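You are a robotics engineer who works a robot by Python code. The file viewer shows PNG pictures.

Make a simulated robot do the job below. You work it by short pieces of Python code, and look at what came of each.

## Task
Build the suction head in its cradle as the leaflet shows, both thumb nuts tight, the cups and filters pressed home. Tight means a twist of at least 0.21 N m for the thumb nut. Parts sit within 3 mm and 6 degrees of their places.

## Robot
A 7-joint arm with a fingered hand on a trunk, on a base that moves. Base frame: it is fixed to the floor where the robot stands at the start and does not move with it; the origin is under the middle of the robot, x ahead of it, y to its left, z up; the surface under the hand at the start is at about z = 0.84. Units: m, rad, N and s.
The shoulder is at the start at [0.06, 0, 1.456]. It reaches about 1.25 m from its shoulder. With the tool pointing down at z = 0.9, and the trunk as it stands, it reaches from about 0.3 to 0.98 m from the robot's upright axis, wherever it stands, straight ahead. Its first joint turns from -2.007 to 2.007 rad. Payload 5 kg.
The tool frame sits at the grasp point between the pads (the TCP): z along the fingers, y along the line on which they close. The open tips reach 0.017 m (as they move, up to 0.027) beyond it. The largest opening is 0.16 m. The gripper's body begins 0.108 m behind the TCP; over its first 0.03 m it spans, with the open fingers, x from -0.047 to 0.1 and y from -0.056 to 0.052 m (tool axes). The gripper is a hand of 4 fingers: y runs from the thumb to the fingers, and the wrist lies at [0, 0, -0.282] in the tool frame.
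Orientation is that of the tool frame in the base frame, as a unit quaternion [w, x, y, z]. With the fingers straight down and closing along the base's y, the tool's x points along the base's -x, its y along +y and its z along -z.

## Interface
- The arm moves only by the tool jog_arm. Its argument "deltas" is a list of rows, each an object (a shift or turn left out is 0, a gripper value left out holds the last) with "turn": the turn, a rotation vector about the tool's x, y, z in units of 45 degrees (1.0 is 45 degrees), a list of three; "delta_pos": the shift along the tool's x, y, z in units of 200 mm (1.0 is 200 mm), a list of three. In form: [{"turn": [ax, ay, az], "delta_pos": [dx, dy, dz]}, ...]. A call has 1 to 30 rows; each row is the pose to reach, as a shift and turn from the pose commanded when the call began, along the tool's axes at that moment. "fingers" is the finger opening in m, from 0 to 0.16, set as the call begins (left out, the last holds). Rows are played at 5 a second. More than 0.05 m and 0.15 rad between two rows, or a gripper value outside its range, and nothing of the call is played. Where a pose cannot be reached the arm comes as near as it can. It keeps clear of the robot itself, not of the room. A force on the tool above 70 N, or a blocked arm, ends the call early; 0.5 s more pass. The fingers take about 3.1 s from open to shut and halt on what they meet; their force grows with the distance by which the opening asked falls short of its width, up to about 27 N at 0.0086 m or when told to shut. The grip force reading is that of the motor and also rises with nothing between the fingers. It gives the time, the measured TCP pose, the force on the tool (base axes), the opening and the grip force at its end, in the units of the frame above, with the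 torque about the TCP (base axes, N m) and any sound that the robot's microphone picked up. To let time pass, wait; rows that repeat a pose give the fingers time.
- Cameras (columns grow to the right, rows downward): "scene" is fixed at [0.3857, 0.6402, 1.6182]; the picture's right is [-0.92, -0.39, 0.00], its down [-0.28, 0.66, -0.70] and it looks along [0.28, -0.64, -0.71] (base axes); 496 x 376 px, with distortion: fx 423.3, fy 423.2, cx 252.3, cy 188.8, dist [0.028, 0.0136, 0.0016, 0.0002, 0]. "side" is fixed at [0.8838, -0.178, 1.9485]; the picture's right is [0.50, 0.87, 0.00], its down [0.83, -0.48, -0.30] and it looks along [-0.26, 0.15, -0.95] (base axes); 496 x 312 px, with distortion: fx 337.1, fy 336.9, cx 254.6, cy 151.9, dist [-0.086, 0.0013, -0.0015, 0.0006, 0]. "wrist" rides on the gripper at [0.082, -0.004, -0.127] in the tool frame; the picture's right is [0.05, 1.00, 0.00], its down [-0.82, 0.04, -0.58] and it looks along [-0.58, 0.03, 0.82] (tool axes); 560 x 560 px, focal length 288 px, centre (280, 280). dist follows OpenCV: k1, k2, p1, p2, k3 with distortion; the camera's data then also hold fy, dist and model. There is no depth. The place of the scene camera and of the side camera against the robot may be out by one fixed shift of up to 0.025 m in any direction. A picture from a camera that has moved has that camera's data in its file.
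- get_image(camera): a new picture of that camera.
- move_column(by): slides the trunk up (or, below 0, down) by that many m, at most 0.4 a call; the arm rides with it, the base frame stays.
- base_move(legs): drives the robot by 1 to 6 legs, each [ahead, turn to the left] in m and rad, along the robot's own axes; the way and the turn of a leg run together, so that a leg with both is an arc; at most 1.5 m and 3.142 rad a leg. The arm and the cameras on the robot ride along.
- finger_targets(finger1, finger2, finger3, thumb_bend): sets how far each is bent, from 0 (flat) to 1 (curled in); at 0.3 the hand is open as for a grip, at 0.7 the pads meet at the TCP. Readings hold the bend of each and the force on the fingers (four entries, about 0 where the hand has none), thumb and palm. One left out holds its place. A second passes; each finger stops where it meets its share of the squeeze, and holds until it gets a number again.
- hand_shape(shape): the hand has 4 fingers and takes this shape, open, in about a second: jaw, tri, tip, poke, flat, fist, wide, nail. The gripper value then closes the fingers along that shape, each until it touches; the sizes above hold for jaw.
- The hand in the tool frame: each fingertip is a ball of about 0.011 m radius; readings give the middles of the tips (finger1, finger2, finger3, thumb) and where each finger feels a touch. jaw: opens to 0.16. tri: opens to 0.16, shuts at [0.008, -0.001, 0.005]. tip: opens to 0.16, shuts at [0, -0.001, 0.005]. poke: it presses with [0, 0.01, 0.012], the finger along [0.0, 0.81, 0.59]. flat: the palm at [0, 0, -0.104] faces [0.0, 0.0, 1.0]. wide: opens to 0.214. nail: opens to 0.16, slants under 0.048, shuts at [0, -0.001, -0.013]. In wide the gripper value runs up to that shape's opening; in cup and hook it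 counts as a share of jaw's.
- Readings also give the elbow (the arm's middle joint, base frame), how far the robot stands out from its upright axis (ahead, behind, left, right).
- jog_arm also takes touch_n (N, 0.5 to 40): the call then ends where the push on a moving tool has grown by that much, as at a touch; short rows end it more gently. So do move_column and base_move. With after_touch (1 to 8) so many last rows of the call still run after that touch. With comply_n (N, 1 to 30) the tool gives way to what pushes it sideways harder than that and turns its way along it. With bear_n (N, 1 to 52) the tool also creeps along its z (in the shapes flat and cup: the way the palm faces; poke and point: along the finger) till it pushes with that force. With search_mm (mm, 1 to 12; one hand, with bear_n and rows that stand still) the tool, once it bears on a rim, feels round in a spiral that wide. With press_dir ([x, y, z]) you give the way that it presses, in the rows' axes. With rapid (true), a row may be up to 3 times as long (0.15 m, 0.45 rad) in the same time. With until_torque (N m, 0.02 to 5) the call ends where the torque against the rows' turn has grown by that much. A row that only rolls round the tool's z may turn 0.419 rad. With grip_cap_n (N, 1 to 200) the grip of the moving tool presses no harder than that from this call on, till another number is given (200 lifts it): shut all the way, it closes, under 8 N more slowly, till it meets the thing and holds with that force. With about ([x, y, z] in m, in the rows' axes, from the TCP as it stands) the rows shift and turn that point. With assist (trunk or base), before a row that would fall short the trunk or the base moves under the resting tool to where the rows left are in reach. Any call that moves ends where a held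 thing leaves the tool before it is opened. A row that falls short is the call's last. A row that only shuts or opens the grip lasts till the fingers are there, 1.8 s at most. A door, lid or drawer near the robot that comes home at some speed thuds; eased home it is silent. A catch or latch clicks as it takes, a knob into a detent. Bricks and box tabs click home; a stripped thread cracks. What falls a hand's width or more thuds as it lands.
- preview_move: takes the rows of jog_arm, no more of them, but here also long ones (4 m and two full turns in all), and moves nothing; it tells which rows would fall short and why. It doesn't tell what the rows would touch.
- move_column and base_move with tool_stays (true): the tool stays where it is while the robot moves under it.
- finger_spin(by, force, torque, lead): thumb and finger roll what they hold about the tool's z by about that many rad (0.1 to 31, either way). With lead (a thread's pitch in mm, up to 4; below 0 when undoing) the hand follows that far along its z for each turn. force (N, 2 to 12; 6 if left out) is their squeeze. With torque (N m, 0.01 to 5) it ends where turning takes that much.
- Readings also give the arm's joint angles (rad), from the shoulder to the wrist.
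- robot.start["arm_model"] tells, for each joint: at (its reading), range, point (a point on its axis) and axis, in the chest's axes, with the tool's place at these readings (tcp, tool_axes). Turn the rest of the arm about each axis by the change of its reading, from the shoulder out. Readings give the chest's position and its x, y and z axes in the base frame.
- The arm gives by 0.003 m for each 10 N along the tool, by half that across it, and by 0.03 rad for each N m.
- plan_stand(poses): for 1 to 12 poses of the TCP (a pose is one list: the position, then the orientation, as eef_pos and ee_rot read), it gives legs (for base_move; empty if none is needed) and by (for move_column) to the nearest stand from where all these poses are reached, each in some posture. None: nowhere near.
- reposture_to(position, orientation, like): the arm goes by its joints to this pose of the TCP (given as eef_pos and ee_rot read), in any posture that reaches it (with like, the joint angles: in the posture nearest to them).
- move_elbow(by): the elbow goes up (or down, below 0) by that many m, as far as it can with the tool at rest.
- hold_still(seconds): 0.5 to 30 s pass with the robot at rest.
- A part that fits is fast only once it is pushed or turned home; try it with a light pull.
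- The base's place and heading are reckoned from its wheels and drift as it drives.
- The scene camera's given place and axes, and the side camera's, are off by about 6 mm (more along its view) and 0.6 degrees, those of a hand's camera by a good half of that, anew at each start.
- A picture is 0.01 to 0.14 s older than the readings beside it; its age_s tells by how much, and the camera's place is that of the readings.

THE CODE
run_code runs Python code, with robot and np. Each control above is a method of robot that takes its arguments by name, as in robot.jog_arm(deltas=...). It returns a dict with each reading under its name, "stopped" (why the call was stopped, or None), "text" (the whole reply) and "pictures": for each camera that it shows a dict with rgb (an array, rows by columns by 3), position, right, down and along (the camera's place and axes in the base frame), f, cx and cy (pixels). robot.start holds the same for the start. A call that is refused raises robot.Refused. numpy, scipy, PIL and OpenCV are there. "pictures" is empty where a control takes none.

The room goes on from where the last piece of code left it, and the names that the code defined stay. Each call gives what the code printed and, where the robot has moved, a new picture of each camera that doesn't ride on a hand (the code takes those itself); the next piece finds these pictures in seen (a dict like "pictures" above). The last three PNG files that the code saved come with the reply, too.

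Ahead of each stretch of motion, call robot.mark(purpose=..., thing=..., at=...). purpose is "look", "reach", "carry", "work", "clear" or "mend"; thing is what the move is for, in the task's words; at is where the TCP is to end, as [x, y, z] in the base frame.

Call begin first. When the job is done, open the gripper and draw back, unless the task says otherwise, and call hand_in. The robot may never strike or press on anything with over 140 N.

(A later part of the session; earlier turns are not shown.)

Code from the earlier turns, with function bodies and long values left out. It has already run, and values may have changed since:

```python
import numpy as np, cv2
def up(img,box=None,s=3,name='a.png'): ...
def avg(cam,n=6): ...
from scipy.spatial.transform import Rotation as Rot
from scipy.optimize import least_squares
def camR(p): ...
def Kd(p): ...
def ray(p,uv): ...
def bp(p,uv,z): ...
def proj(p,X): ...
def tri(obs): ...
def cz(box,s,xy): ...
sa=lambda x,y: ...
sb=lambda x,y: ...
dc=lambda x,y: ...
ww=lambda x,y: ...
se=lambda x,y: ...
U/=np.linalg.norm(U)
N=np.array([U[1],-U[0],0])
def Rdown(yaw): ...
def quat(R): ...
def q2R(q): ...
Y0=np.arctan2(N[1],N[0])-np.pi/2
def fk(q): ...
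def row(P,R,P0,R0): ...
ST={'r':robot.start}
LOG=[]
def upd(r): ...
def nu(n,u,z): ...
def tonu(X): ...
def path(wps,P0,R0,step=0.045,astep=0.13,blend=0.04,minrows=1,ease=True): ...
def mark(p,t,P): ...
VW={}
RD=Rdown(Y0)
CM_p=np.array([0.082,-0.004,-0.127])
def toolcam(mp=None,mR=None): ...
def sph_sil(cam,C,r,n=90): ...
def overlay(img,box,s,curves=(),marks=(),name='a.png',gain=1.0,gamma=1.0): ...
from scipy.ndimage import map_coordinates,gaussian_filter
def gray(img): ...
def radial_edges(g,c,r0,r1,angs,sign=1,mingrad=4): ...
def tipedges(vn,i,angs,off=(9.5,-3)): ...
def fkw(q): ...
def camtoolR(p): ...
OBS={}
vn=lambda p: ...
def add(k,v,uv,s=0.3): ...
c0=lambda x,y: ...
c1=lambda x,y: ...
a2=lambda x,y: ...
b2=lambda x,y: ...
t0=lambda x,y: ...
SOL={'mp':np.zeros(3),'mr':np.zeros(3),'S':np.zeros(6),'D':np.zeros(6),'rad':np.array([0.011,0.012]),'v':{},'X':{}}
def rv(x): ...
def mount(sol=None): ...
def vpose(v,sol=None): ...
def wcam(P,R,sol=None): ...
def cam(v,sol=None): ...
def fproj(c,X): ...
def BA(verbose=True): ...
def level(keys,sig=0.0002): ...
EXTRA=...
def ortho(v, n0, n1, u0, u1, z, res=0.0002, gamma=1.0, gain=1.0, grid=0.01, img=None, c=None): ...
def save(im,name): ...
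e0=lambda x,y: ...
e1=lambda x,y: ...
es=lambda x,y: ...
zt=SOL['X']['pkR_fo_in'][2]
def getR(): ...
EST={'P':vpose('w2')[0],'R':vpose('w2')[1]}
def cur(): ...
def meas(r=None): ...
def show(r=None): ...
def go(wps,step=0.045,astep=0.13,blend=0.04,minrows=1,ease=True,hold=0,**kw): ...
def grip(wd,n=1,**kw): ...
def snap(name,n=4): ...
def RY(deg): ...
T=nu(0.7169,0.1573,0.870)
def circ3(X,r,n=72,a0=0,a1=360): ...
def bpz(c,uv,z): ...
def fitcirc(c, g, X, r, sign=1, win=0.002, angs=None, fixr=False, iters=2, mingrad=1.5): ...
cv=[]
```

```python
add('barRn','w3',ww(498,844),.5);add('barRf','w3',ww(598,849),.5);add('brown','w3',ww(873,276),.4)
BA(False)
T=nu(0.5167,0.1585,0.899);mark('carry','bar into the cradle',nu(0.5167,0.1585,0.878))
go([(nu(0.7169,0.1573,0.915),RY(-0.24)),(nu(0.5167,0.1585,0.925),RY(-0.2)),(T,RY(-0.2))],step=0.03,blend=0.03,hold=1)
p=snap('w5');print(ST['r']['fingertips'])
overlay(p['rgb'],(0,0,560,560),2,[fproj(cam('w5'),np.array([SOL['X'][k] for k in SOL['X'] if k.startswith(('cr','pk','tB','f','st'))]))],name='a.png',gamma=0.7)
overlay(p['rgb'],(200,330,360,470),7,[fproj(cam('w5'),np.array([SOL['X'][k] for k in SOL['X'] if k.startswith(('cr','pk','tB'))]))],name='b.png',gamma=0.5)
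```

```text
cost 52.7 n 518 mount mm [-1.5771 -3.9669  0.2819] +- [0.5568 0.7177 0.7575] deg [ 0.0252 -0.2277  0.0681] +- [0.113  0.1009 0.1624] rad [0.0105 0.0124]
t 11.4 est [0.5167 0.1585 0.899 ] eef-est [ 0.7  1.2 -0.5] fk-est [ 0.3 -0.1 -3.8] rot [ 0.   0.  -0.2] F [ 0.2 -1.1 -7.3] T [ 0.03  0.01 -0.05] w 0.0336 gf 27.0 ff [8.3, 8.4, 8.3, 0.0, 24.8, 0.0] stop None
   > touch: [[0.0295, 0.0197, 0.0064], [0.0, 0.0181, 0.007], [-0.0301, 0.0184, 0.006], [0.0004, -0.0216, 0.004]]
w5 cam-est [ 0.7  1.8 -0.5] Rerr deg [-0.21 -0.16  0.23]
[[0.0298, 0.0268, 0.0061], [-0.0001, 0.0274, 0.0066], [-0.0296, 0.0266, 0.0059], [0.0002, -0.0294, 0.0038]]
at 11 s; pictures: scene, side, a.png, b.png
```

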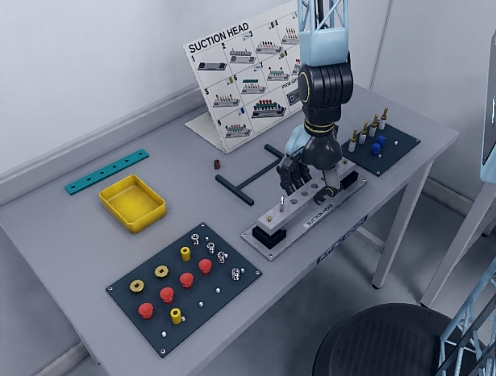

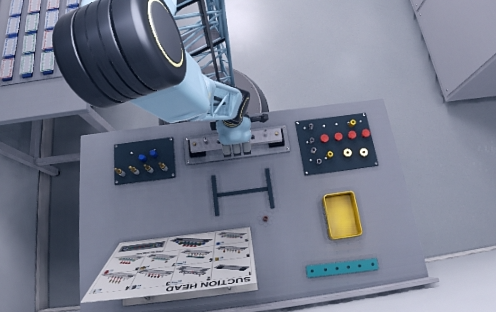

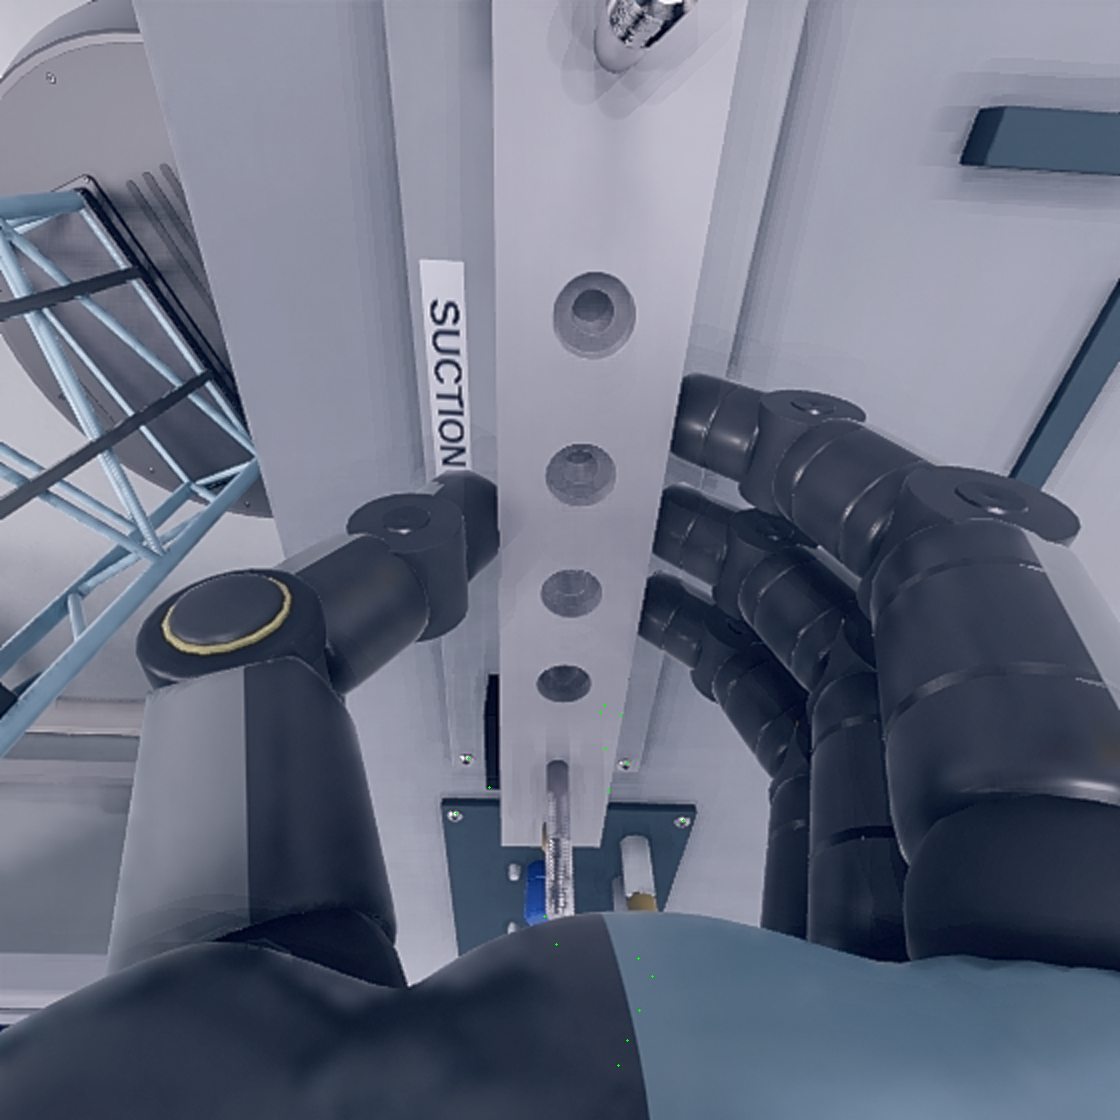

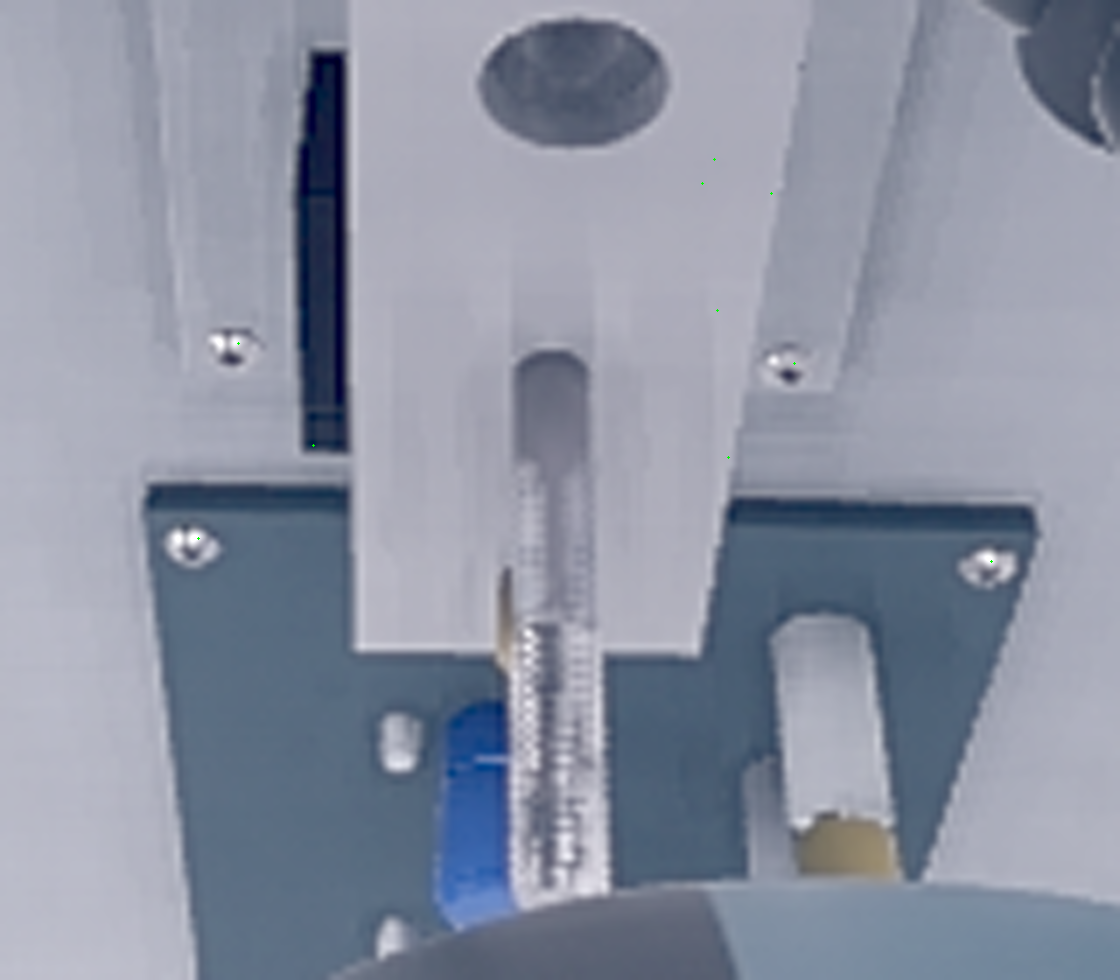

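```python
b5=lambda x,y:cz((200,330),7,(x,y))
add('cr_c','w5',b5(233,350),.4);add('cr_d','w5',b5(789,369),.4);add('tB2','w5',b5(192,548),.4);add('tB1','w5',b5(988,570),.4);add('pkR_no_end','w5',b5(303,452),.4)
add('railL1','w5',ww(982,105),.4);add('railL1','w3',ww(58,20),.4);add('railL1','w2',ww(331,96),.4)
VW['w5']['sp']=0.001
BA(False)
print(SOL['v']['w5'])
for k in SOL['X']:
    if k.startswith(('pk','cr','h')): print(k,tonu(SOL['X'][k]))
c=cam('w5');g=gray(VW['w5']['rgb'])
zb=SOL['X']['h1'][2]+(vpose('w5')[0][2]-vpose('w3')[0][2])
for dz in [0,-0.001]:
  H=[]
  for i in range(4):
    X,r,E,e=fitcirc(c,g,nu(0.5163,0.104+0.036*i,zb+dz),0.0084,1,0.003,iters=3);H.append(tonu(X));print(tonu(X),r,e)
def line_edge(c,g,n0,us,z,sign,win=0.003):
    out=[]
    for u in us:
        ns=np.arange(n0-win,n0+win,0.00005);uv=fproj(c,np.outer(ns,N)+u*U+[0,0,z])
        v=map_coordinates(g,[uv[:,1],uv[:,0]],order=1);px=np.linalg.norm(uv[1]-uv[0]);dv=np.gradient(gaussian_filter(v,0.5/px,mode='nearest'),px)*sign
        i=np.argmax(dv);out.append((u,ns[i],dv[i]))
    return np.array(out)
print(line_edge(c,g,0.5363,[0.02,0.04,0.06,0.08,0.1,0.21,0.23,0.25],zb,-1).T)
print(line_edge(c,g,0.4963,[0.02,0.04,0.06,0.08,0.1,0.12,0.19,0.21,0.23,0.25],zb,1).T)
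print(line_edge(c,g,0.561,[0.0,0.02,0.19,0.2,0.22,0.24,0.26],0.846,-1,0.004).T)
print(line_edge(c,g,0.469,[0.0,0.02,0.06,0.16,0.19,0.2,0.22,0.24,0.26],0.846,1,0.004).T)
print([tonu(bpz(c,b5(*q),zb)[0]) for q in [(356,652),(700,657)]])
```

```text
cost 60.5 n 540 mount mm [-1.6287 -3.9663  0.1545] +- [0.5419 0.6736 0.7386] deg [ 0.0313 -0.182   0.0749] +- [0.1052 0.0993 0.1472] rad [0.0105 0.0124]
[ 0.0007 -0.0004 -0.0008  0.0002 -0.0001 -0.0002]
cr_a [0.5551 0.327  0.8487]
cr_b [0.4753 0.3266 0.8487]
cr_c [ 0.4748 -0.0111  0.8487]
cr_d [ 0.5547 -0.0119  0.8487]
h1 [0.7156 0.1032 0.8734]
h2 [0.7157 0.139  0.8734]
h3 [0.7158 0.1748 0.8733]
h4 [0.716  0.2106 0.8734]
pkR_fo_in [0.5427 0.0503 0.8694]
pkR_fi_in [0.536  0.0519 0.8659]
pkR_fo_end [ 0.5426 -0.0015  0.8707]
pkR_fo_endb [ 0.5426 -0.0013  0.8478]
pkR_fl [0.535  0.0467 0.8653]
pkR_no_end [ 0.4876 -0.0011  0.8708]
[0.5171 0.1047 0.9021] 0.008380972671019282 0.11932669680524231
[0.5173 0.1405 0.9021] 0.0083921788188098 0.07710047171505079
[0.5173 0.1764 0.9021] 0.00831433691581035 0.07303153237994252
[0.5175 0.212  0.9021] 0.008309362099330524 0.05059535407392173
[0.5172 0.1036 0.9011] 0.008447555181118768 0.11925655821908282
[0.5173 0.1397 0.9011] 0.008459581251146972 0.07789153197319126
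[0.5174 0.1759 0.9011] 0.00838027698777859 0.07014953968368688
[0.5175 0.2118 0.9011] 0.008375389370345675 0.05042624495405456
[[ 0.02    0.04    0.06    0.08    0.1     0.21    0.23    0.25  ]
 [ 0.5367  0.537   0.5367  0.5366  0.5369  0.5372  0.5372  0.5372]
 [66.9968 56.5572 18.5903 15.9073 22.792  23.8026 23.8292 26.1976]]
[[ 0.02    0.04    0.06    0.08    0.1     0.12    0.19    0.21    0.23    0.25  ]
 [ 0.497   0.4968  0.4968  0.497   0.4972  0.4974  0.4977  0.4977  0.4976  0.4978]
 [57.9434 59.0783 68.436  69.5063 77.8288 21.7926  7.241  23.6074 27.1989 37.3369]]
[[ 0.      0.02    0.19    0.2     0.22    0.24    0.26  ]
 [ 0.5629  0.5628  0.5635  0.5635  0.5636  0.5637  0.5636]
 [23.7774 12.7004 33.2954 29.5008 40.8295 38.4805 33.3721]]
[[ 0.      0.02    0.06    0.16    0.19    0.2     0.22    0.24    0.26  ]
 [ 0.4668  0.4671  0.4671  0.4675  0.4714  0.4714  0.468   0.4682  0.4681]
 [23.5336  9.2008 25.4035 33.0382 47.7857 33.9177 32.9038 25.8611 26.0846]]
[array([0.497 , 0.0081, 0.9021]), array([0.537 , 0.0089, 0.9021])]
at 11 s; pictures: none, as the robot has not moved
```

```python
def bpu(c,uv,u):
    v=ray(c,uv);o=c['position'];return o+v*(u-o@U)/(v@U)
print(tonu(bpu(cam('w0'),e0(640,575),0.0508)),tonu(bpu(cam('w1'),e1(720,150),0.0508)))
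def rows(ps,**kw):
    P0,R0=cur()
    r=upd(robot.jog_arm(deltas=[row(P,R,P0,R0) for P,R in ps],**kw))
    EST['P'],EST['R']=np.array(ps[-1][0]).copy(),ps[-1][1].copy()
    if r['stopped'] or 'bear_n' in kw: EST['P']=np.array(r['eef_pos'])
    LOG[-1]['est']=cur();show(r);return r
Rb=RY(-0.25)
zs=[0.897,0.894,0.891,0.888,0.885,0.8825,0.8805,0.879,0.8775,0.876,0.8745,0.873]
r=rows([(nu(0.5149,0.1583,z),Rb) for z in zs],touch_n=7)
p=snap('w6')
overlay(p['rgb'],(0,0,560,560),2,name='a.png',gamma=0.7)
S=avg('scene');up(S['rgb'],(230,140,380,270),7,'b.png')
```

```text
[0.513  0.0508 0.8571] [0.5196 0.0508 0.8567]
t 14.2 est [0.5162 0.1608 0.8779] eef-est [0. 0. 0.] fk-est [-0.9 -2.8 -2.6] rot [ 0.    0.   -0.25] F [ 1.  -0.1 -4.2] T [ 0.02 -0.06  0.01] w 0.0336 gf 27.2 ff [8.6, 8.5, 8.5, 0.0, 25.3, 0.0] stop stopped in row 11: the force on the tool changed by as much as was asked; the commanded pose now lies on the row's line, as far along as the tool got
   > touch: [[0.0297, 0.019, 0.0062], [-0.0001, 0.0186, 0.0059], [-0.0296, 0.0189, 0.006], [-0.0005, -0.0205, 0.0039]]
   > stopped in row 11: the force on the tool changed by as much as was asked; the commanded pose now lies on the row's line, as far along as the tool got
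   trunk [-0.814, 0.176]
w6 cam-est [-0.2 -0.9  0.4] Rerr deg [-0.11 -0.09  0.24]
at 14 s; pictures: scene, side, a.png, b.png
```

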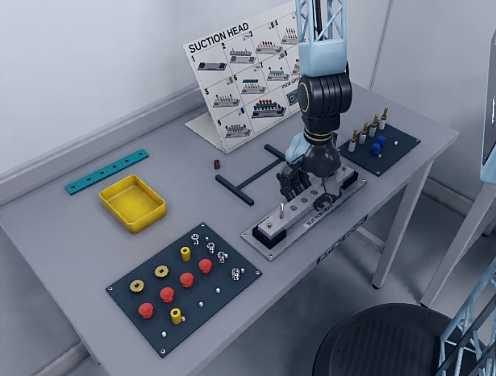

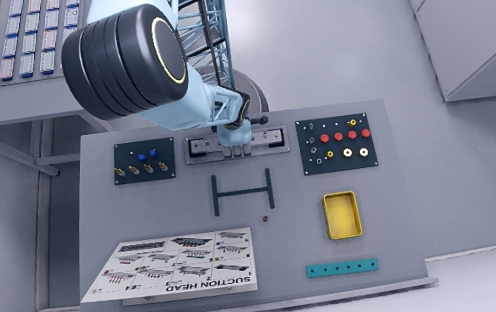

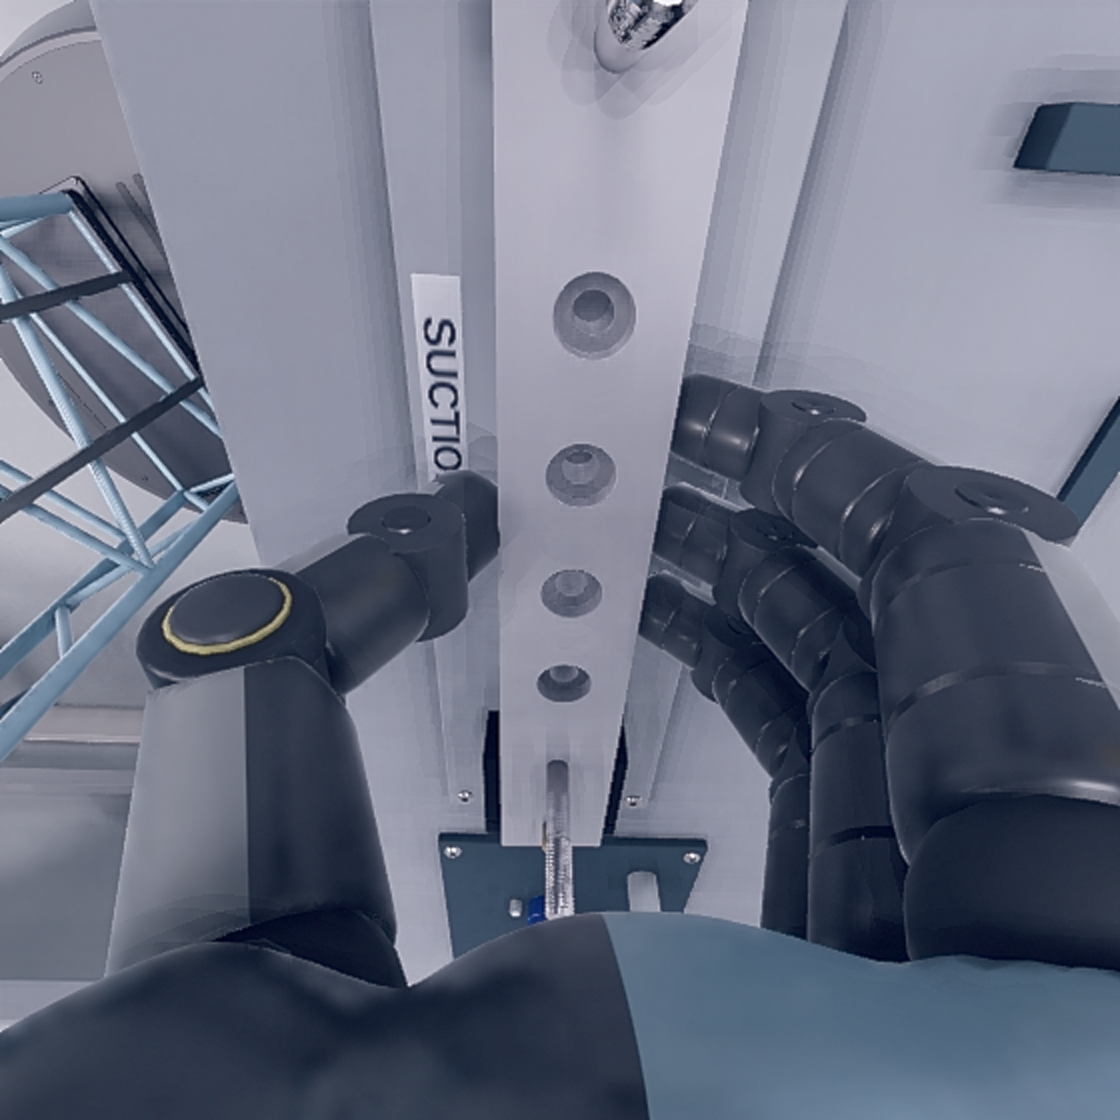

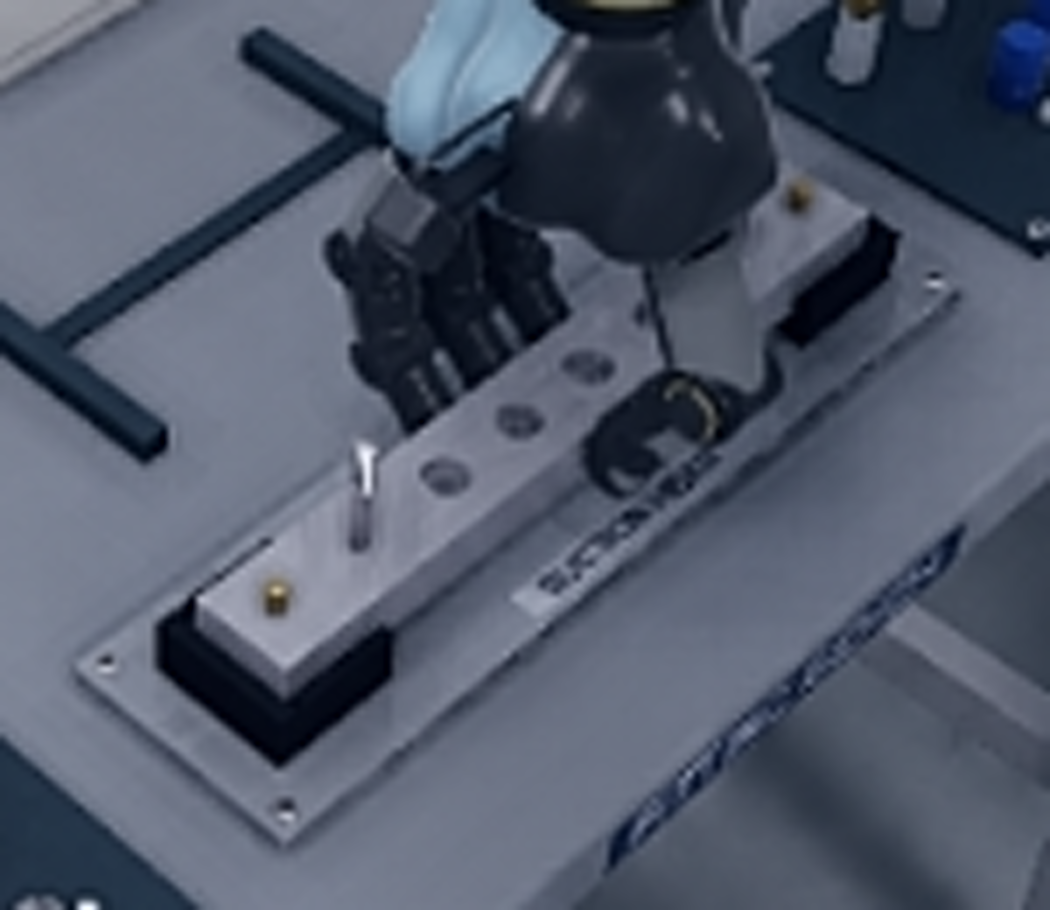

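```python
EST['P']=nu(0.5149,0.1583,0.8772)
tcm=wcam(np.zeros(3),np.eye(3))
def bpx(uv,x):
    v=ray(tcm,uv);o=tcm['position'];return o+v*(x-o[0])/v[0]
for nm,uv,x in [('DIP',(811,404),.042),('PIP',(990,492),.043),('thIP',(406,518),.013),('thMP',(226,605),.016)]: print(nm,bpx(ww(*uv),x))
for nm,uv,x in [('DIP',(878,413),.042),('PIP',(1064,512),.043),('thIP',(352,517),.013),('thMP',(176,620),.016)]: print('open64',nm,bpx(ww(*uv),x))
c=cam('w3');g=gray(VW['w3']['rgb'])
for dz in [0.004,0.005,0.006,0.007]:
    o=[]
    for k in ['h4','h3']:
        X,r,E,e=fitcirc(c,g,SOL['X'][k]-[0,0,dz],0.0045,0,0.001,angs=np.r_[np.arange(-150,-20,6),np.arange(60,130,6)]);o.append((np.round(tonu(X-SOL['X'][k])*1e3,2),round(r*1e3,2),round(e,2)))
    print(dz,o)
cv=[]
for k in ['h4','h3','h2']:
    cv+=[fproj(c,circ3(SOL['X'][k]-[0,0,0.005],0.0045)),(fproj(c,circ3(SOL['X'][k]-[0,0,0.005],0.0084)),1)]
overlay(VW['w3']['rgb'],(255,125,335,320),6,cv,name='a.png',gain=1.4)
ob=[('pegA1',[(702,231),(704,300)]),('pegA2',[(817,335),(686,210)]),('pegA3',[(916,421),(673,139)]),('pegA4',[(768,541),(770,130)]),('pegA5',[(666,624),(832,121)]),('pegA6',[(560,712),(893,113)]),('pegA7',[(445,804),(953,106)])]
for k,(a,b) in ob:
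    X,e=tri([(cam('S'),sa(*a)),(cam('D'),dc(*b))]);print(k,tonu(X),e)
print(tonu(bp(cam('D'),dc(779,290),0.85)))
```

```text
DIP [ 0.042   0.0437 -0.0156]
PIP [ 0.043   0.0567 -0.0524]
thIP [ 0.013  -0.0387 -0.0182]
thMP [ 0.016  -0.0606 -0.0529]
open64 DIP [ 0.042   0.0558 -0.0188]
open64 PIP [ 0.043   0.064  -0.0575]
open64 thIP [ 0.013  -0.0503 -0.0187]
open64 thMP [ 0.016  -0.0666 -0.057 ]
0.004 [(array([ 0.26, -0.09, -4.  ]), np.float64(4.49), np.float64(0.08)), (array([ 0.04,  0.25, -4.  ]), np.float64(4.42), np.float64(0.07))]
0.005 [(array([ 0.33, -0.3 , -5.  ]), np.float64(4.53), np.float64(0.08)), (array([ 0.1 , -0.24, -5.  ]), np.float64(4.44), np.float64(0.07))]
0.006 [(array([ 0.4 , -0.52, -6.  ]), np.float64(4.57), np.float64(0.07)), (array([ 0.17, -0.73, -6.  ]), np.float64(4.48), np.float64(0.07))]
0.007 [(array([ 0.47, -0.72, -7.  ]), np.float64(4.59), np.float64(0.08)), (array([ 0.09, -0.11, -7.  ]), np.float64(5.45), np.float64(0.07))]
pegA1 [0.6051 0.3966 0.851 ] [array([-0., -0.]), array([0., 0.])]
pegA2 [0.5406 0.3964 0.8502] [array([ 0.1, -0. ]), array([0.1, 0.1])]
pegA3 [0.4889 0.3964 0.8515] [array([ 0.1, -0. ]), array([0.1, 0. ])]
pegA4 [0.4901 0.4643 0.8496] [array([-0.2,  0. ]), array([-0.1, -0. ])]
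pegA5 [0.4896 0.5085 0.8504] [array([-0.2,  0. ]), array([-0.1, -0. ])]
pegA6 [0.4893 0.5522 0.8503] [array([-0.3,  0. ]), array([-0.1, -0. ])]
pegA7 [0.4897 0.5959 0.8499] [array([-0.1,  0. ]), array([-0.,  0.])]
[0.6048 0.4482 0.85  ]
at 14 s; pictures: a.png
```

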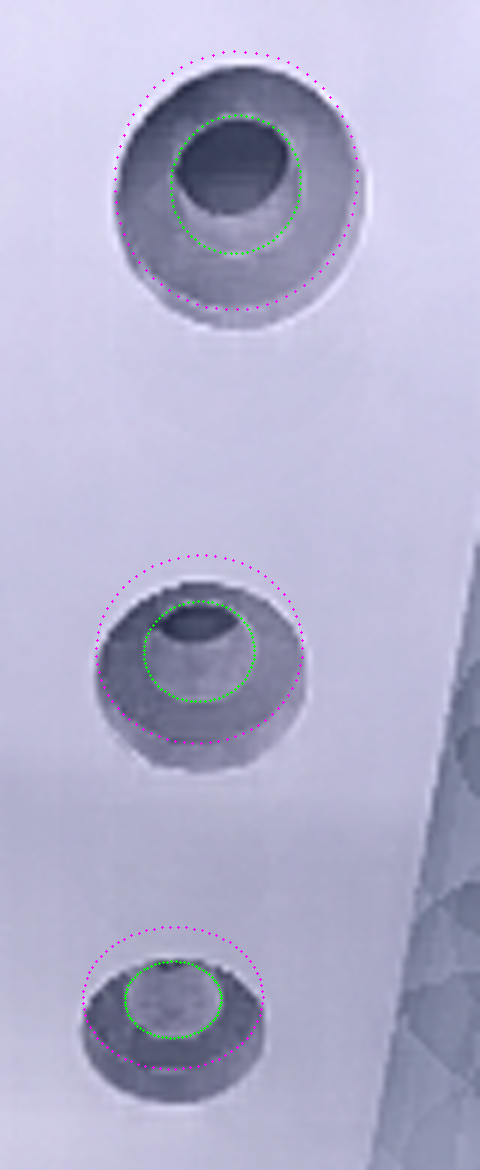

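```python
mark('clear','bar in the cradle',EST['P'])
r=upd(robot.hand_shape(shape='tip'));show(r);print(r['fingertips'],r['bend'])
p=snap('w7')
overlay(p['rgb'],(0,0,560,560),2,name='a.png',gamma=0.7)
```

```text
t 15.1 est [0.5149 0.1583 0.8772] eef-est [1.3 2.5 0.7] fk-est [ 1.1 -0.  -2.2] rot [ 0.    0.   -0.25] F [-0.4 -0.3 -0.5] T [-0.04 -0.04  0.03] w 0.16 gf 0.1 ff [0.1, 0.1, 0.0, 0.0, 0.0, 0.0] stop None
   trunk [-0.814, 0.176]
[[0.0295, 0.1216, -0.0123], [0.0001, 0.0903, 0.0069], [-0.0295, 0.1214, -0.0119], [0.0004, -0.0865, 0.0073]] [0.05, 0.31, 0.05, 0.31]
w7 cam-est [1.1 1.6 1. ] Rerr deg [-0.12 -0.05  0.25]
at 15 s; pictures: scene, side, a.png
```

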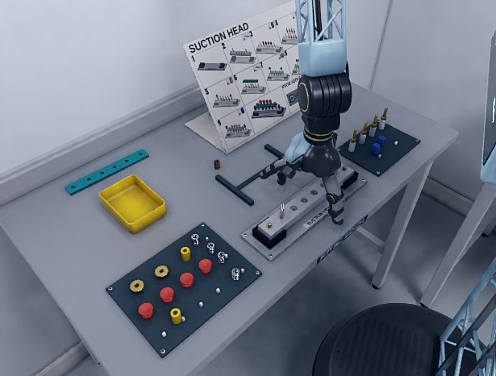

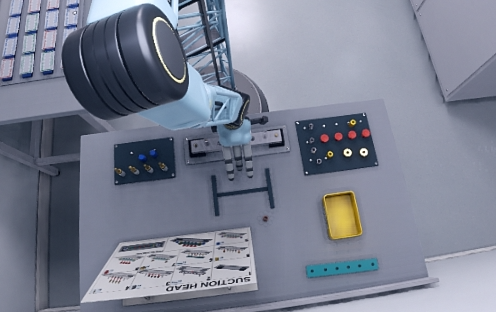

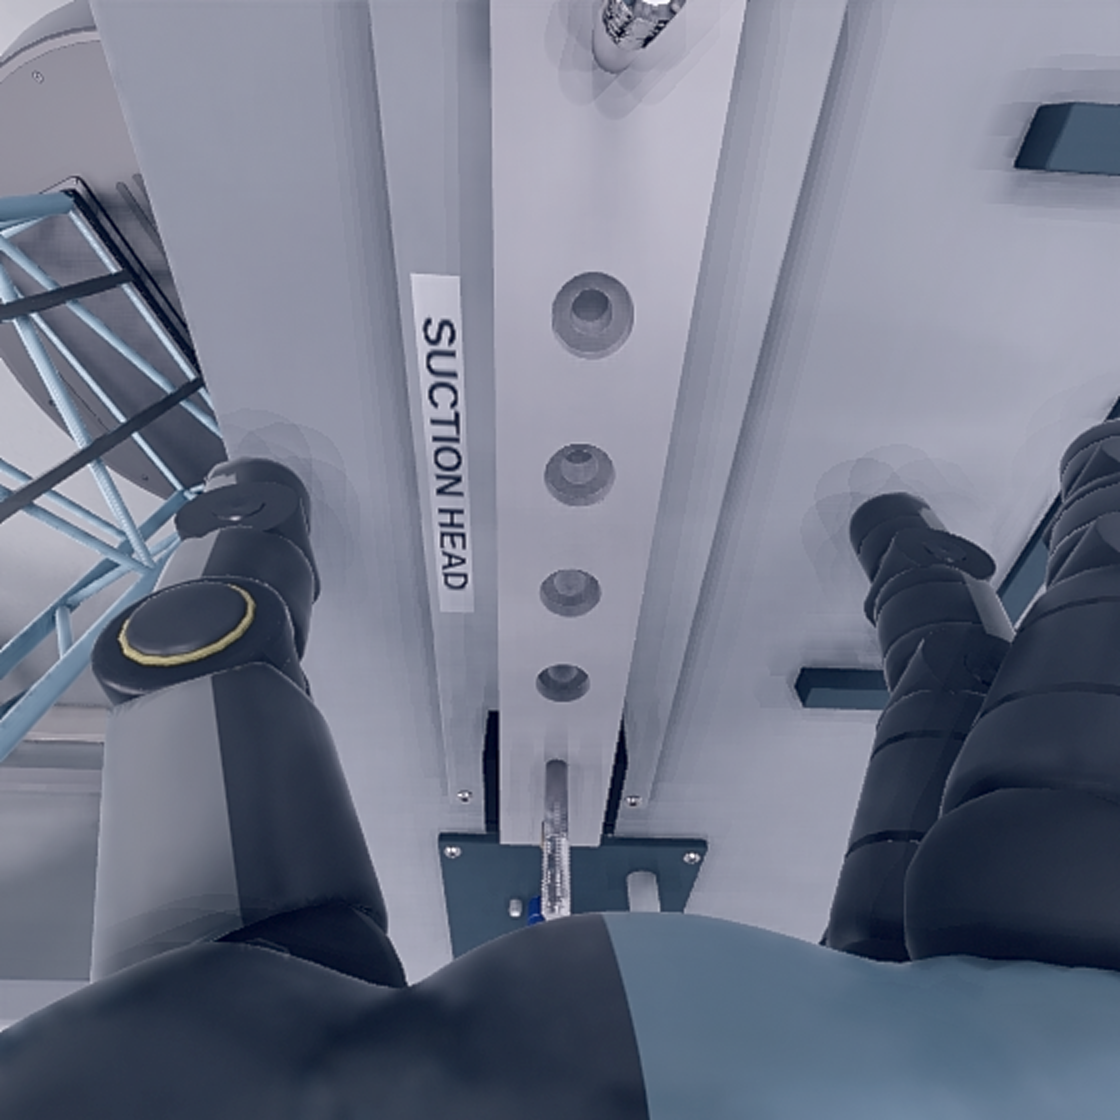

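```python
def dist(a,b,d,sig=0.0002): return lambda s:(np.linalg.norm(s['X'][a]-s['X'][b])-d)/sig
EXTRA+=[dist('h1','h4',0.108,0.0001),dist('studL','studR',0.192,0.0003)]
def blob(v,k,rad=4):
    # centre of a screw head near its predicted place
    g=gray(VW[v]['rgb']);uv=fproj(cam(v),SOL['X'][k])[0];x,y=int(round(uv[0])),int(round(uv[1]))
    return uv
g=gray(VW['w7']['rgb']);c=cam('w7');VW['w7']['sp']=0.001
for i in range(4):
    X,r,E,e=fitcirc(c,g,nu(0.5155,0.104+0.036*i,0.8805),0.0084,1,0.003,iters=3);print(tonu(X),r,e);add('H%d'%(i+1),'w7',fproj(c,X)[0],0.2)
overlay(VW['w7']['rgb'],(200,330,370,470),7,[fproj(c,np.array([SOL['X'][k] for k in SOL['X'] if k.startswith(('cr','pk','tB'))]))],name='b.png',gamma=0.7)
S2=avg('scene');D2=avg('side');up(S2['rgb'],(230,140,380,270),7,'a.png')
def caps(w):
    th=np.radians(np.interp(w,[0,0.015,0.034,0.064,0.16],[46,42,37,27,0]))
    b=np.array([0,w/2+0.0105,0.0065]);d=b+0.028*np.array([0,np.sin(th),-np.cos(th)]);p=d+[0,0.016,-0.036]
    t=np.array([0,-w/2-0.0124,0.006]);ti=t+[0,-0.012,-0.022];tm=np.array([0,-0.058,-0.052])
    L=[(b,d,0.011),(d,p,0.0135),(t,ti,0.0126),(ti,tm,0.015)]
    for x in (-.0295,.0295): L.append((np.array([x,0.1215,-0.012]),np.array([x,0.06,-0.085]),0.012))
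    return L
def clearance(P,R,w,obst):
    best=(9,None)
    for j,(a,b,r) in enumerate(caps(w)):
        Q=P+(a+np.outer(np.linspace(0,1,15),b-a))@R.T
        for k,(X,ro) in obst.items():
            dh=np.maximum(np.linalg.norm(Q[:,:2]-X[:2],axis=1)-ro,0);dz=np.maximum(Q[:,2]-X[2],0)
            d=(np.hypot(dh,dz)-r).min()
            if d<best[0]: best=(d,k,j)
    return best
def obstacles(excl=()):
    o={}
    for k,X in SOL['X'].items():
        if k in excl or k in GONE: continue
        if k in('s1','s2','s3','s4'): o[k]=(X,0.008)
        elif k in('sp1','sp2'): o[k]=(X,0.0085)
        elif k in('cup1','cup2','cup3','cup4'): o[k]=(X,0.0135)
        elif k in('nut1','nut2'): o[k]=(X,0.014)
        elif k in('f1','f2'): o[k]=(X,0.011)
        elif k in('st1','st2','st3','st4'): o[k]=(X,0.004);o[k+'c']=(X-[0,0,0.025],0.008)
    for i,(n_,u_) in enumerate([(.6051,.3966),(.5406,.3964),(.4889,.3964),(.4901,.4643),(.4896,.5085),(.4893,.5522),(.4897,.5959),(.6048,.4482)]): o['peg%d'%i]=(nu(n_,u_,0.853),0.0035)
    return o
GONE=set()
for k in ['s4','s1','s2','s3']:
    X=SOL['X'][k];ob=obstacles([k])
    print(k,[(y,round(clearance(X+[0,0,0.002],RY(y),0.026,ob)[0]*1e3,1),clearance(X+[0,0,0.002],RY(y),0.026,ob)[1]) for y in range(-60,61,10)])
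    GONE.add(k)
GONE=set()
```

```text
[0.5142 0.1043 0.8805] 0.008411951259125703 0.06456301462218812
[0.5144 0.1401 0.8805] 0.008367604839136943 0.06946522651725666
[0.5145 0.176  0.8805] 0.008348009084486359 0.06922723857018687
[0.5146 0.2117 0.8805] 0.008342587145367744 0.04995820855289035
s4 [(-60, np.float64(2.6), 'peg2'), (-50, np.float64(5.2), 'peg2'), (-40, np.float64(8.0), 'peg2'), (-30, np.float64(7.0), 's3'), (-20, np.float64(3.4), 's3'), (-10, np.float64(1.6), 's3'), (0, np.float64(1.8), 'sp1'), (10, np.float64(-3.5), 'sp1'), (20, np.float64(2.2), 's1'), (30, np.float64(-1.7), 'sp1'), (40, np.float64(-2.8), 'sp1'), (50, np.float64(-2.6), 'cup3'), (60, np.float64(-2.0), 'cup3')]
s1 [(-60, np.float64(-7.8), 'sp1'), (-50, np.float64(-4.8), 'sp1'), (-40, np.float64(-0.1), 'sp1'), (-30, np.float64(5.2), 'sp1'), (-20, np.float64(4.1), 's2'), (-10, np.float64(-0.4), 's2'), (0, np.float64(-4.2), 's2'), (10, np.float64(-6.3), 's2'), (20, np.float64(-6.0), 's2'), (30, np.float64(-3.5), 's2'), (40, np.float64(-0.7), 'peg0'), (50, np.float64(-2.5), 'peg0'), (60, np.float64(-2.8), 'peg0')]
s2 [(-60, np.float64(-3.6), 'cup1'), (-50, np.float64(-4.3), 'cup1'), (-40, np.float64(-2.7), 'cup1'), (-30, np.float64(-3.5), 's3'), (-20, np.float64(-8.3), 's3'), (-10, np.float64(-11.9), 's3'), (0, np.float64(-12.6), 's3'), (10, np.float64(-12.0), 's3'), (20, np.float64(-8.3), 's3'), (30, np.float64(-3.5), 's3'), (40, np.float64(1.2), 's3'), (50, np.float64(2.2), 'sp1'), (60, np.float64(-0.1), 'sp1')]
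s3 [(-60, np.float64(-3.7), 'cup1'), (-50, np.float64(1.8), 'cup1'), (-40, np.float64(7.0), 'cup1'), (-30, np.float64(9.0), 'peg1'), (-20, np.float64(10.9), 'peg1'), (-10, np.float64(12.8), 'peg1'), (0, np.float64(13.6), 'peg1'), (10, np.float64(11.6), 'peg1'), (20, np.float64(9.6), 'peg1'), (30, np.float64(7.7), 'peg1'), (40, np.float64(5.8), 'peg1'), (50, np.float64(2.6), 'cup1'), (60, np.float64(-3.2), 'cup1')]
at 15 s; pictures: b.png, a.png
```

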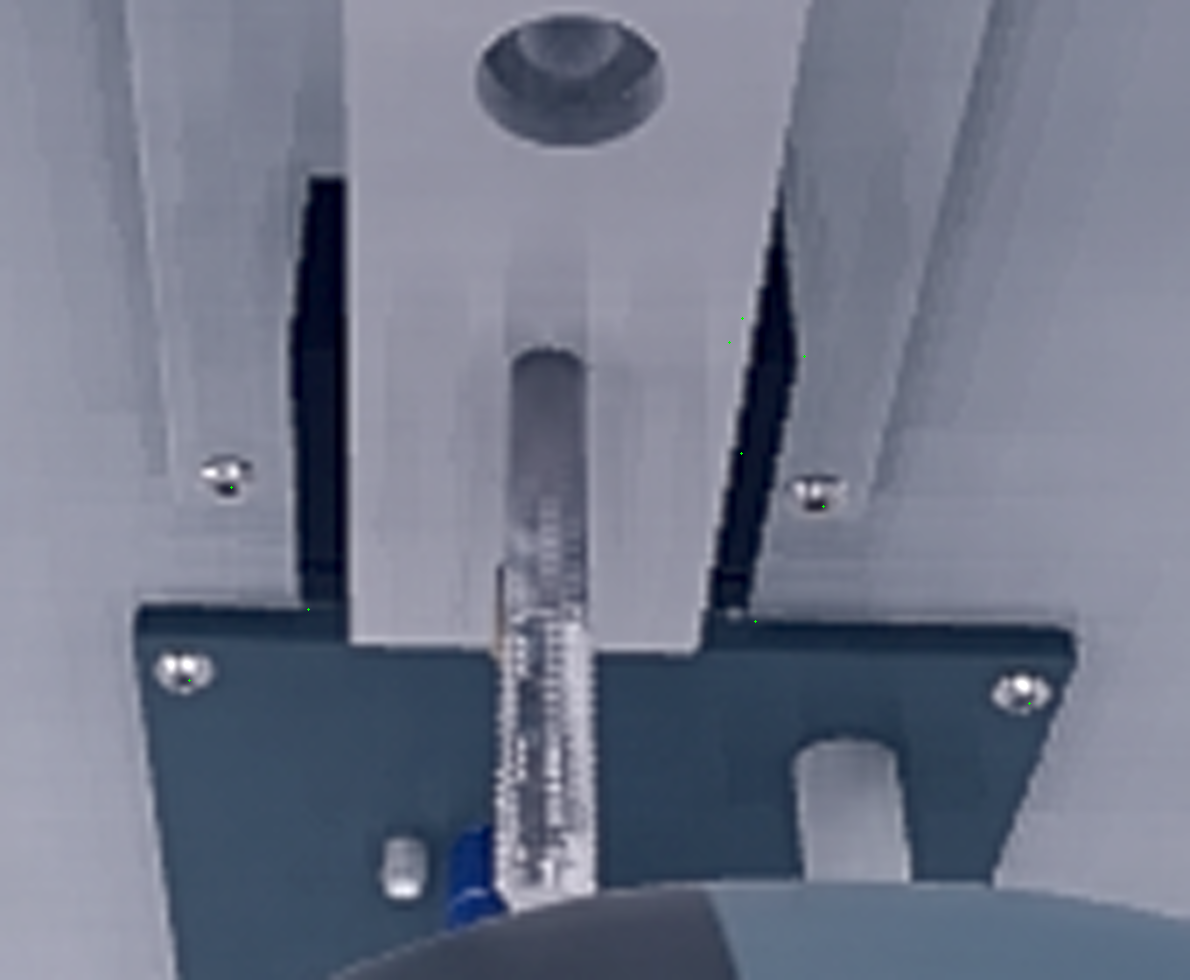

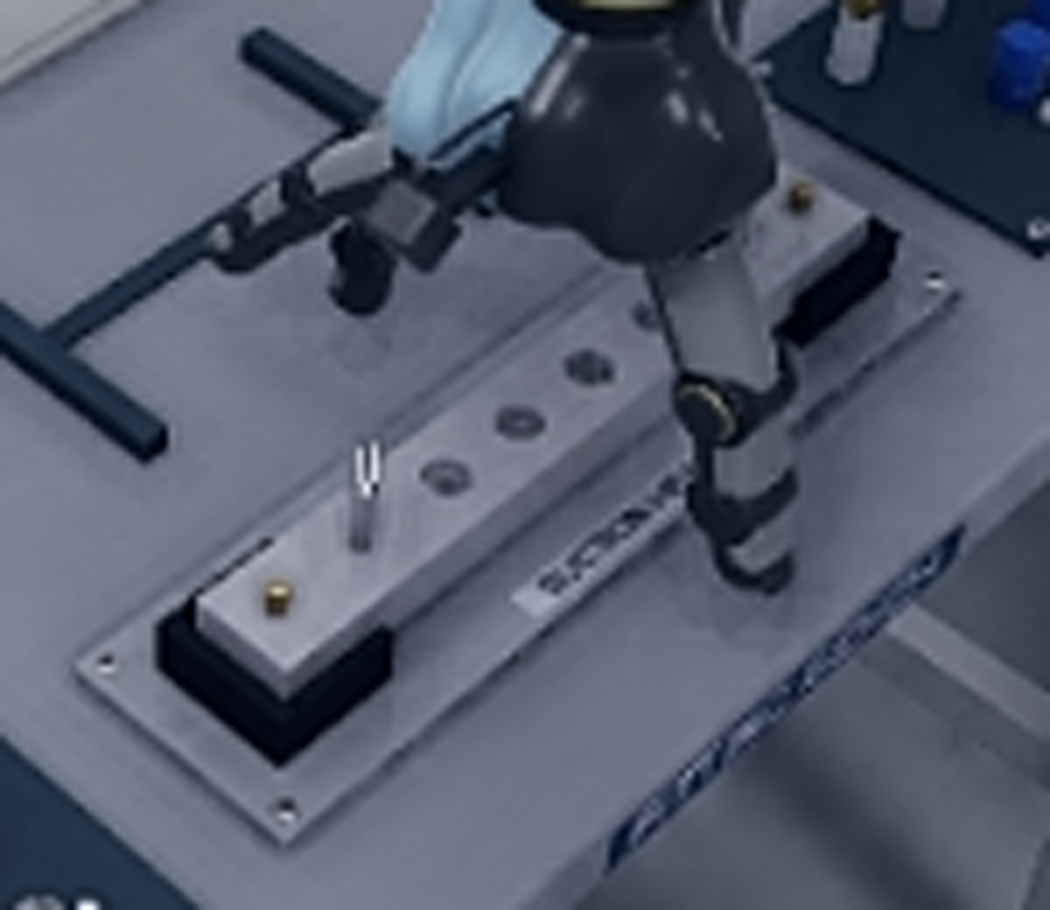

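```python
b7=lambda x,y:cz((200,330),7,(x,y))
add('cr_c','w7',b7(227,479),.4);add('cr_d','w7',b7(819,498),.4);add('tB2','w7',b7(184,674),.4);add('tB1','w7',b7(1021,696),.4);add('railL1','w7',ww(1039,102),.4)
s7=lambda x,y:cz((230,140),7,(x,y))
add('H4','S',s7(445,478),.3);add('H3','S',s7(520,422),.3);add('H2','S',s7(589,368),.3)
OBS['H1']+=[]
EXTRA+=[level(['H2','H3','H4']),dist('H2','H4',0.072,0.0001)]
BA(False)
for k in ['H2','H3','H4','h1','s1','s2','s3','s4','tA1','cr_a']: print(k,tonu(SOL['X'][k]))
print(SOL['v']['w7'])
X=SOL['X']['s4'];T=np.array([X[0],X[1],0.915]);mark('reach','spring',[X[0],X[1],0.868])
go([(nu(0.5149,0.1583,0.968),RY(-2)),(nu(0.495,0.39,0.968),RY(-30)),(T,RY(-33))],fingers=0.028,blend=0.04,step=0.04)
p=snap('w8');print(ST['r']['fingertips'])
overlay(p['rgb'],(0,0,560,560),2,[fproj(cam('w8'),np.array([SOL['X'][k] for k in SOL['X'] if k.startswith(('cr','tA','s','cup','H','nut'))]))],name='a.png',gamma=0.7)
```

```text
cost 66.8 n 574 mount mm [-1.4412 -4.3942 -0.2585] +- [0.5014 0.61   0.663 ] deg [-0.0001 -0.1294  0.0443] +- [0.0974 0.0918 0.1366] rad [0.0106 0.0122]
H2 [0.5145 0.1403 0.8811]
H3 [0.5146 0.1763 0.881 ]
H4 [0.5148 0.2123 0.881 ]
h1 [0.7154 0.103  0.8729]
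s1 [0.6167 0.4201 0.8663]
s2 [0.5753 0.4099 0.8663]
s3 [0.5413 0.4099 0.8663]
s4 [0.4904 0.4164 0.8663]
tA1 [0.6447 0.3771 0.8462]
cr_a [0.5551 0.3276 0.8481]
[ 0.0006  0.0003  0.0011  0.0003 -0.0003 -0.0003]
t 17.8 est [0.4904 0.4164 0.915 ] eef-est [0.4 3.1 0.7] fk-est [ 0.7  1.2 -1.9] rot [  0.   0. -33.] F [-0.3 -0.1 -0.1] T [ 0.04 -0.04 -0.01] w 0.0292 gf 0.2 ff [0.1, 0.1, 0.0, 0.0, 0.0, 0.0] stop None
   trunk [-0.814, 0.176]
w8 cam-est [1.3 2.5 0.7] Rerr deg [-0.02 -0.3  -0.1 ]
[[0.0294, 0.1237, -0.0147], [0.0002, 0.0207, 0.0056], [-0.0296, 0.1227, -0.0142], [-0.0002, -0.0302, 0.0044]]
at 18 s; pictures: scene, side, a.png
```

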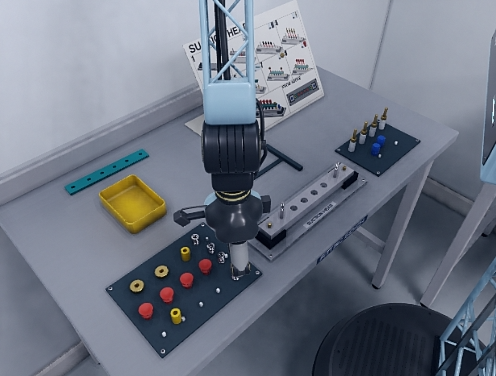

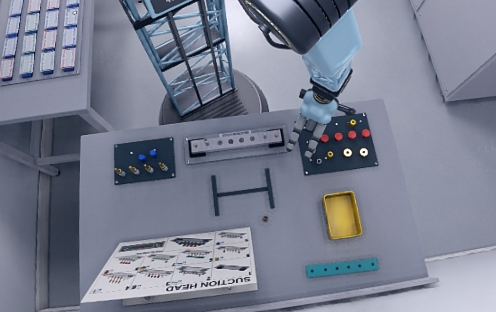

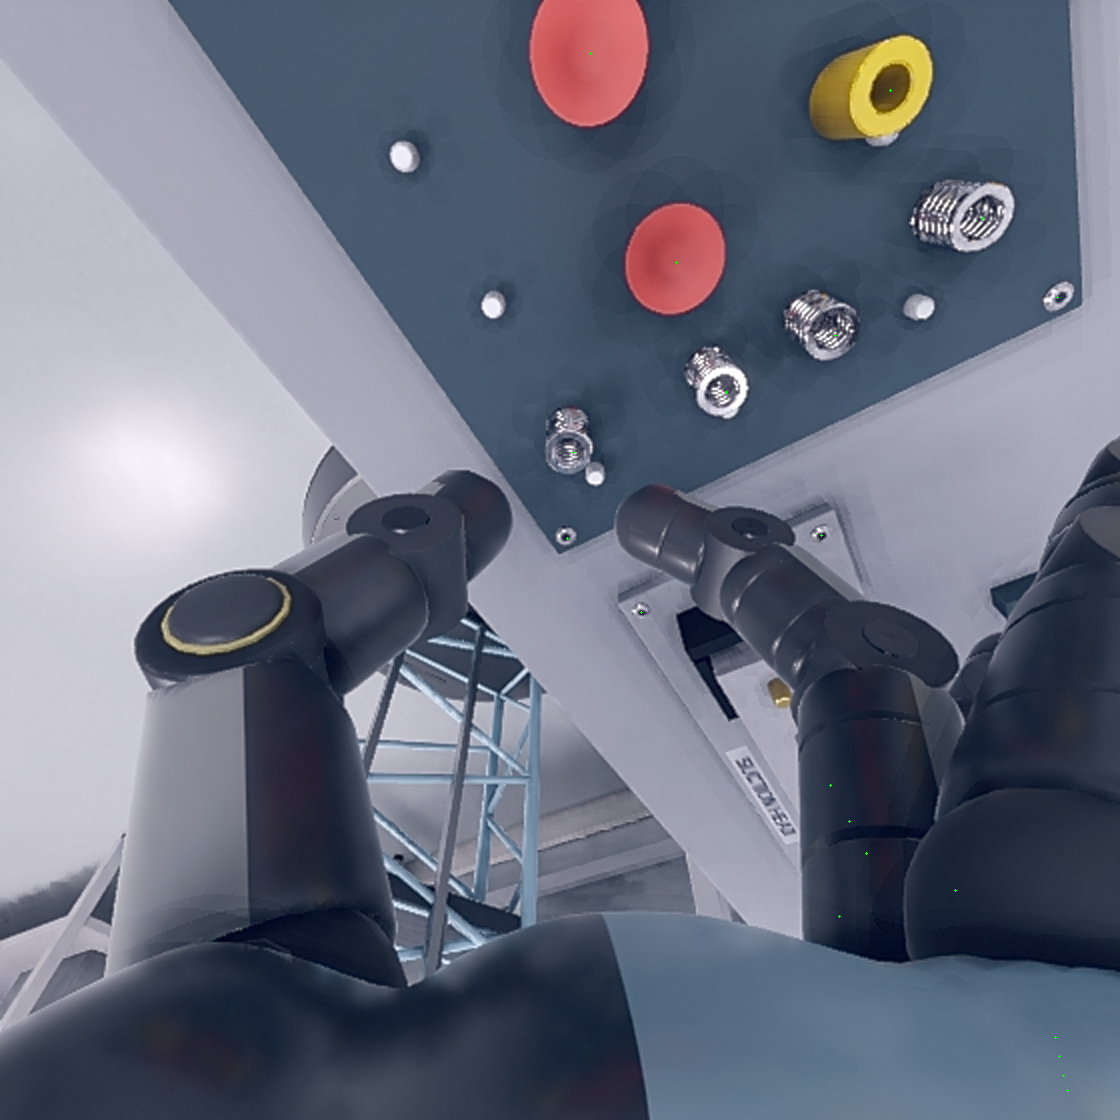

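```python
def fittips(v):
    p=VW[v];g=gray(p['rgb']);t=wcam(np.zeros(3),np.eye(3));out=[]
    for i,angs in [(1,np.arange(130,250,6)),(3,np.arange(-65,25,6))]:
        C0=p['tips'][i].copy();r=SOL['rad'][int(i==3)];cc=fproj(t,C0)[0];rp=288*r/np.linalg.norm(C0-t['position'])
        e=radial_edges(g,cc,rp*0.75,rp*1.3,angs)
        d=np.c_[(e-280)/288,np.ones(len(e))]@camR(t);d/=np.linalg.norm(d,axis=1)[:,None]
        def f(x):
            C=np.array([0,x[0],x[1]])-t['position'];L=np.linalg.norm(C);return (np.arccos(d@C/L)-np.arcsin(r/L))*288
        o=least_squares(f,C0[1:],loss='cauchy',f_scale=0.4,x_scale=1e-3);out.append(o.x)
    print('tips seen (y,z)',out,'read',p['tips'][[1,3]].tolist());return out
fittips('w8')
c=cam('w8');g=gray(VW['w8']['rgb']);cv=[]
for k,r0,sg in [('s1',0.0075,-1),('s2',0.0075,-1),('s3',0.0075,-1),('s4',0.0075,-1),('sp1',0.009,-1),('cup1',0.0135,0),('cup2',0.0135,0)]:
    X,r,E,e=fitcirc(c,g if not k.startswith('cup') else VW['w8']['rgb'][:,:,0].astype(np.float32),SOL['X'][k],r0,sg,0.002,iters=3);print(k,tonu(X),tonu(X-SOL['X'][k])*1e3,r,len(E),e)
    cv+=[fproj(c,circ3(X,r)),(fproj(c,circ3(X-[0,0,0.022],r,24)),1)]
overlay(VW['w8']['rgb'],(260,140,440,280),7,cv,name='a.png')
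overlay(VW['w8']['rgb'],(390,10,550,170),7,cv,name='b.png')
```

```text
tips seen (y,z) [array([0.0212, 0.0049]), array([-0.0294,  0.0036])] read [[0.0002, 0.0207, 0.0056], [-0.0002, -0.0302, 0.0044]]
s1 [0.6166 0.4201 0.8663] [-0.0884 -0.0195  0.    ] 0.007709410184604792 60 0.10147767943273839
s2 [0.5736 0.4106 0.8663] [-1.6966  0.7256  0.    ] 0.006837085805797887 51 0.20422667185173055
s3 [0.5405 0.4109 0.8663] [-0.8273  0.9628  0.    ] 0.00761456806427762 60 0.13125433988330112
s4 [0.4902 0.4183 0.8663] [-0.1451  1.8887  0.    ] 0.007265409019150165 57 0.24094104999449006
sp1 [0.5991 0.4607 0.8718] [0.0517 0.3945 0.    ] 0.009013586549088915 60 0.05671680887332775
cup1 [0.5417 0.4532 0.8733] [-0.1918  0.394   0.    ] 0.013002049930509407 60 0.05411520761408953
cup2 [0.542  0.5009 0.8733] [-0.161  0.299  0.   ] 0.013008918850795808 41 0.048484321584527784
at 18 s; pictures: a.png, b.png
```

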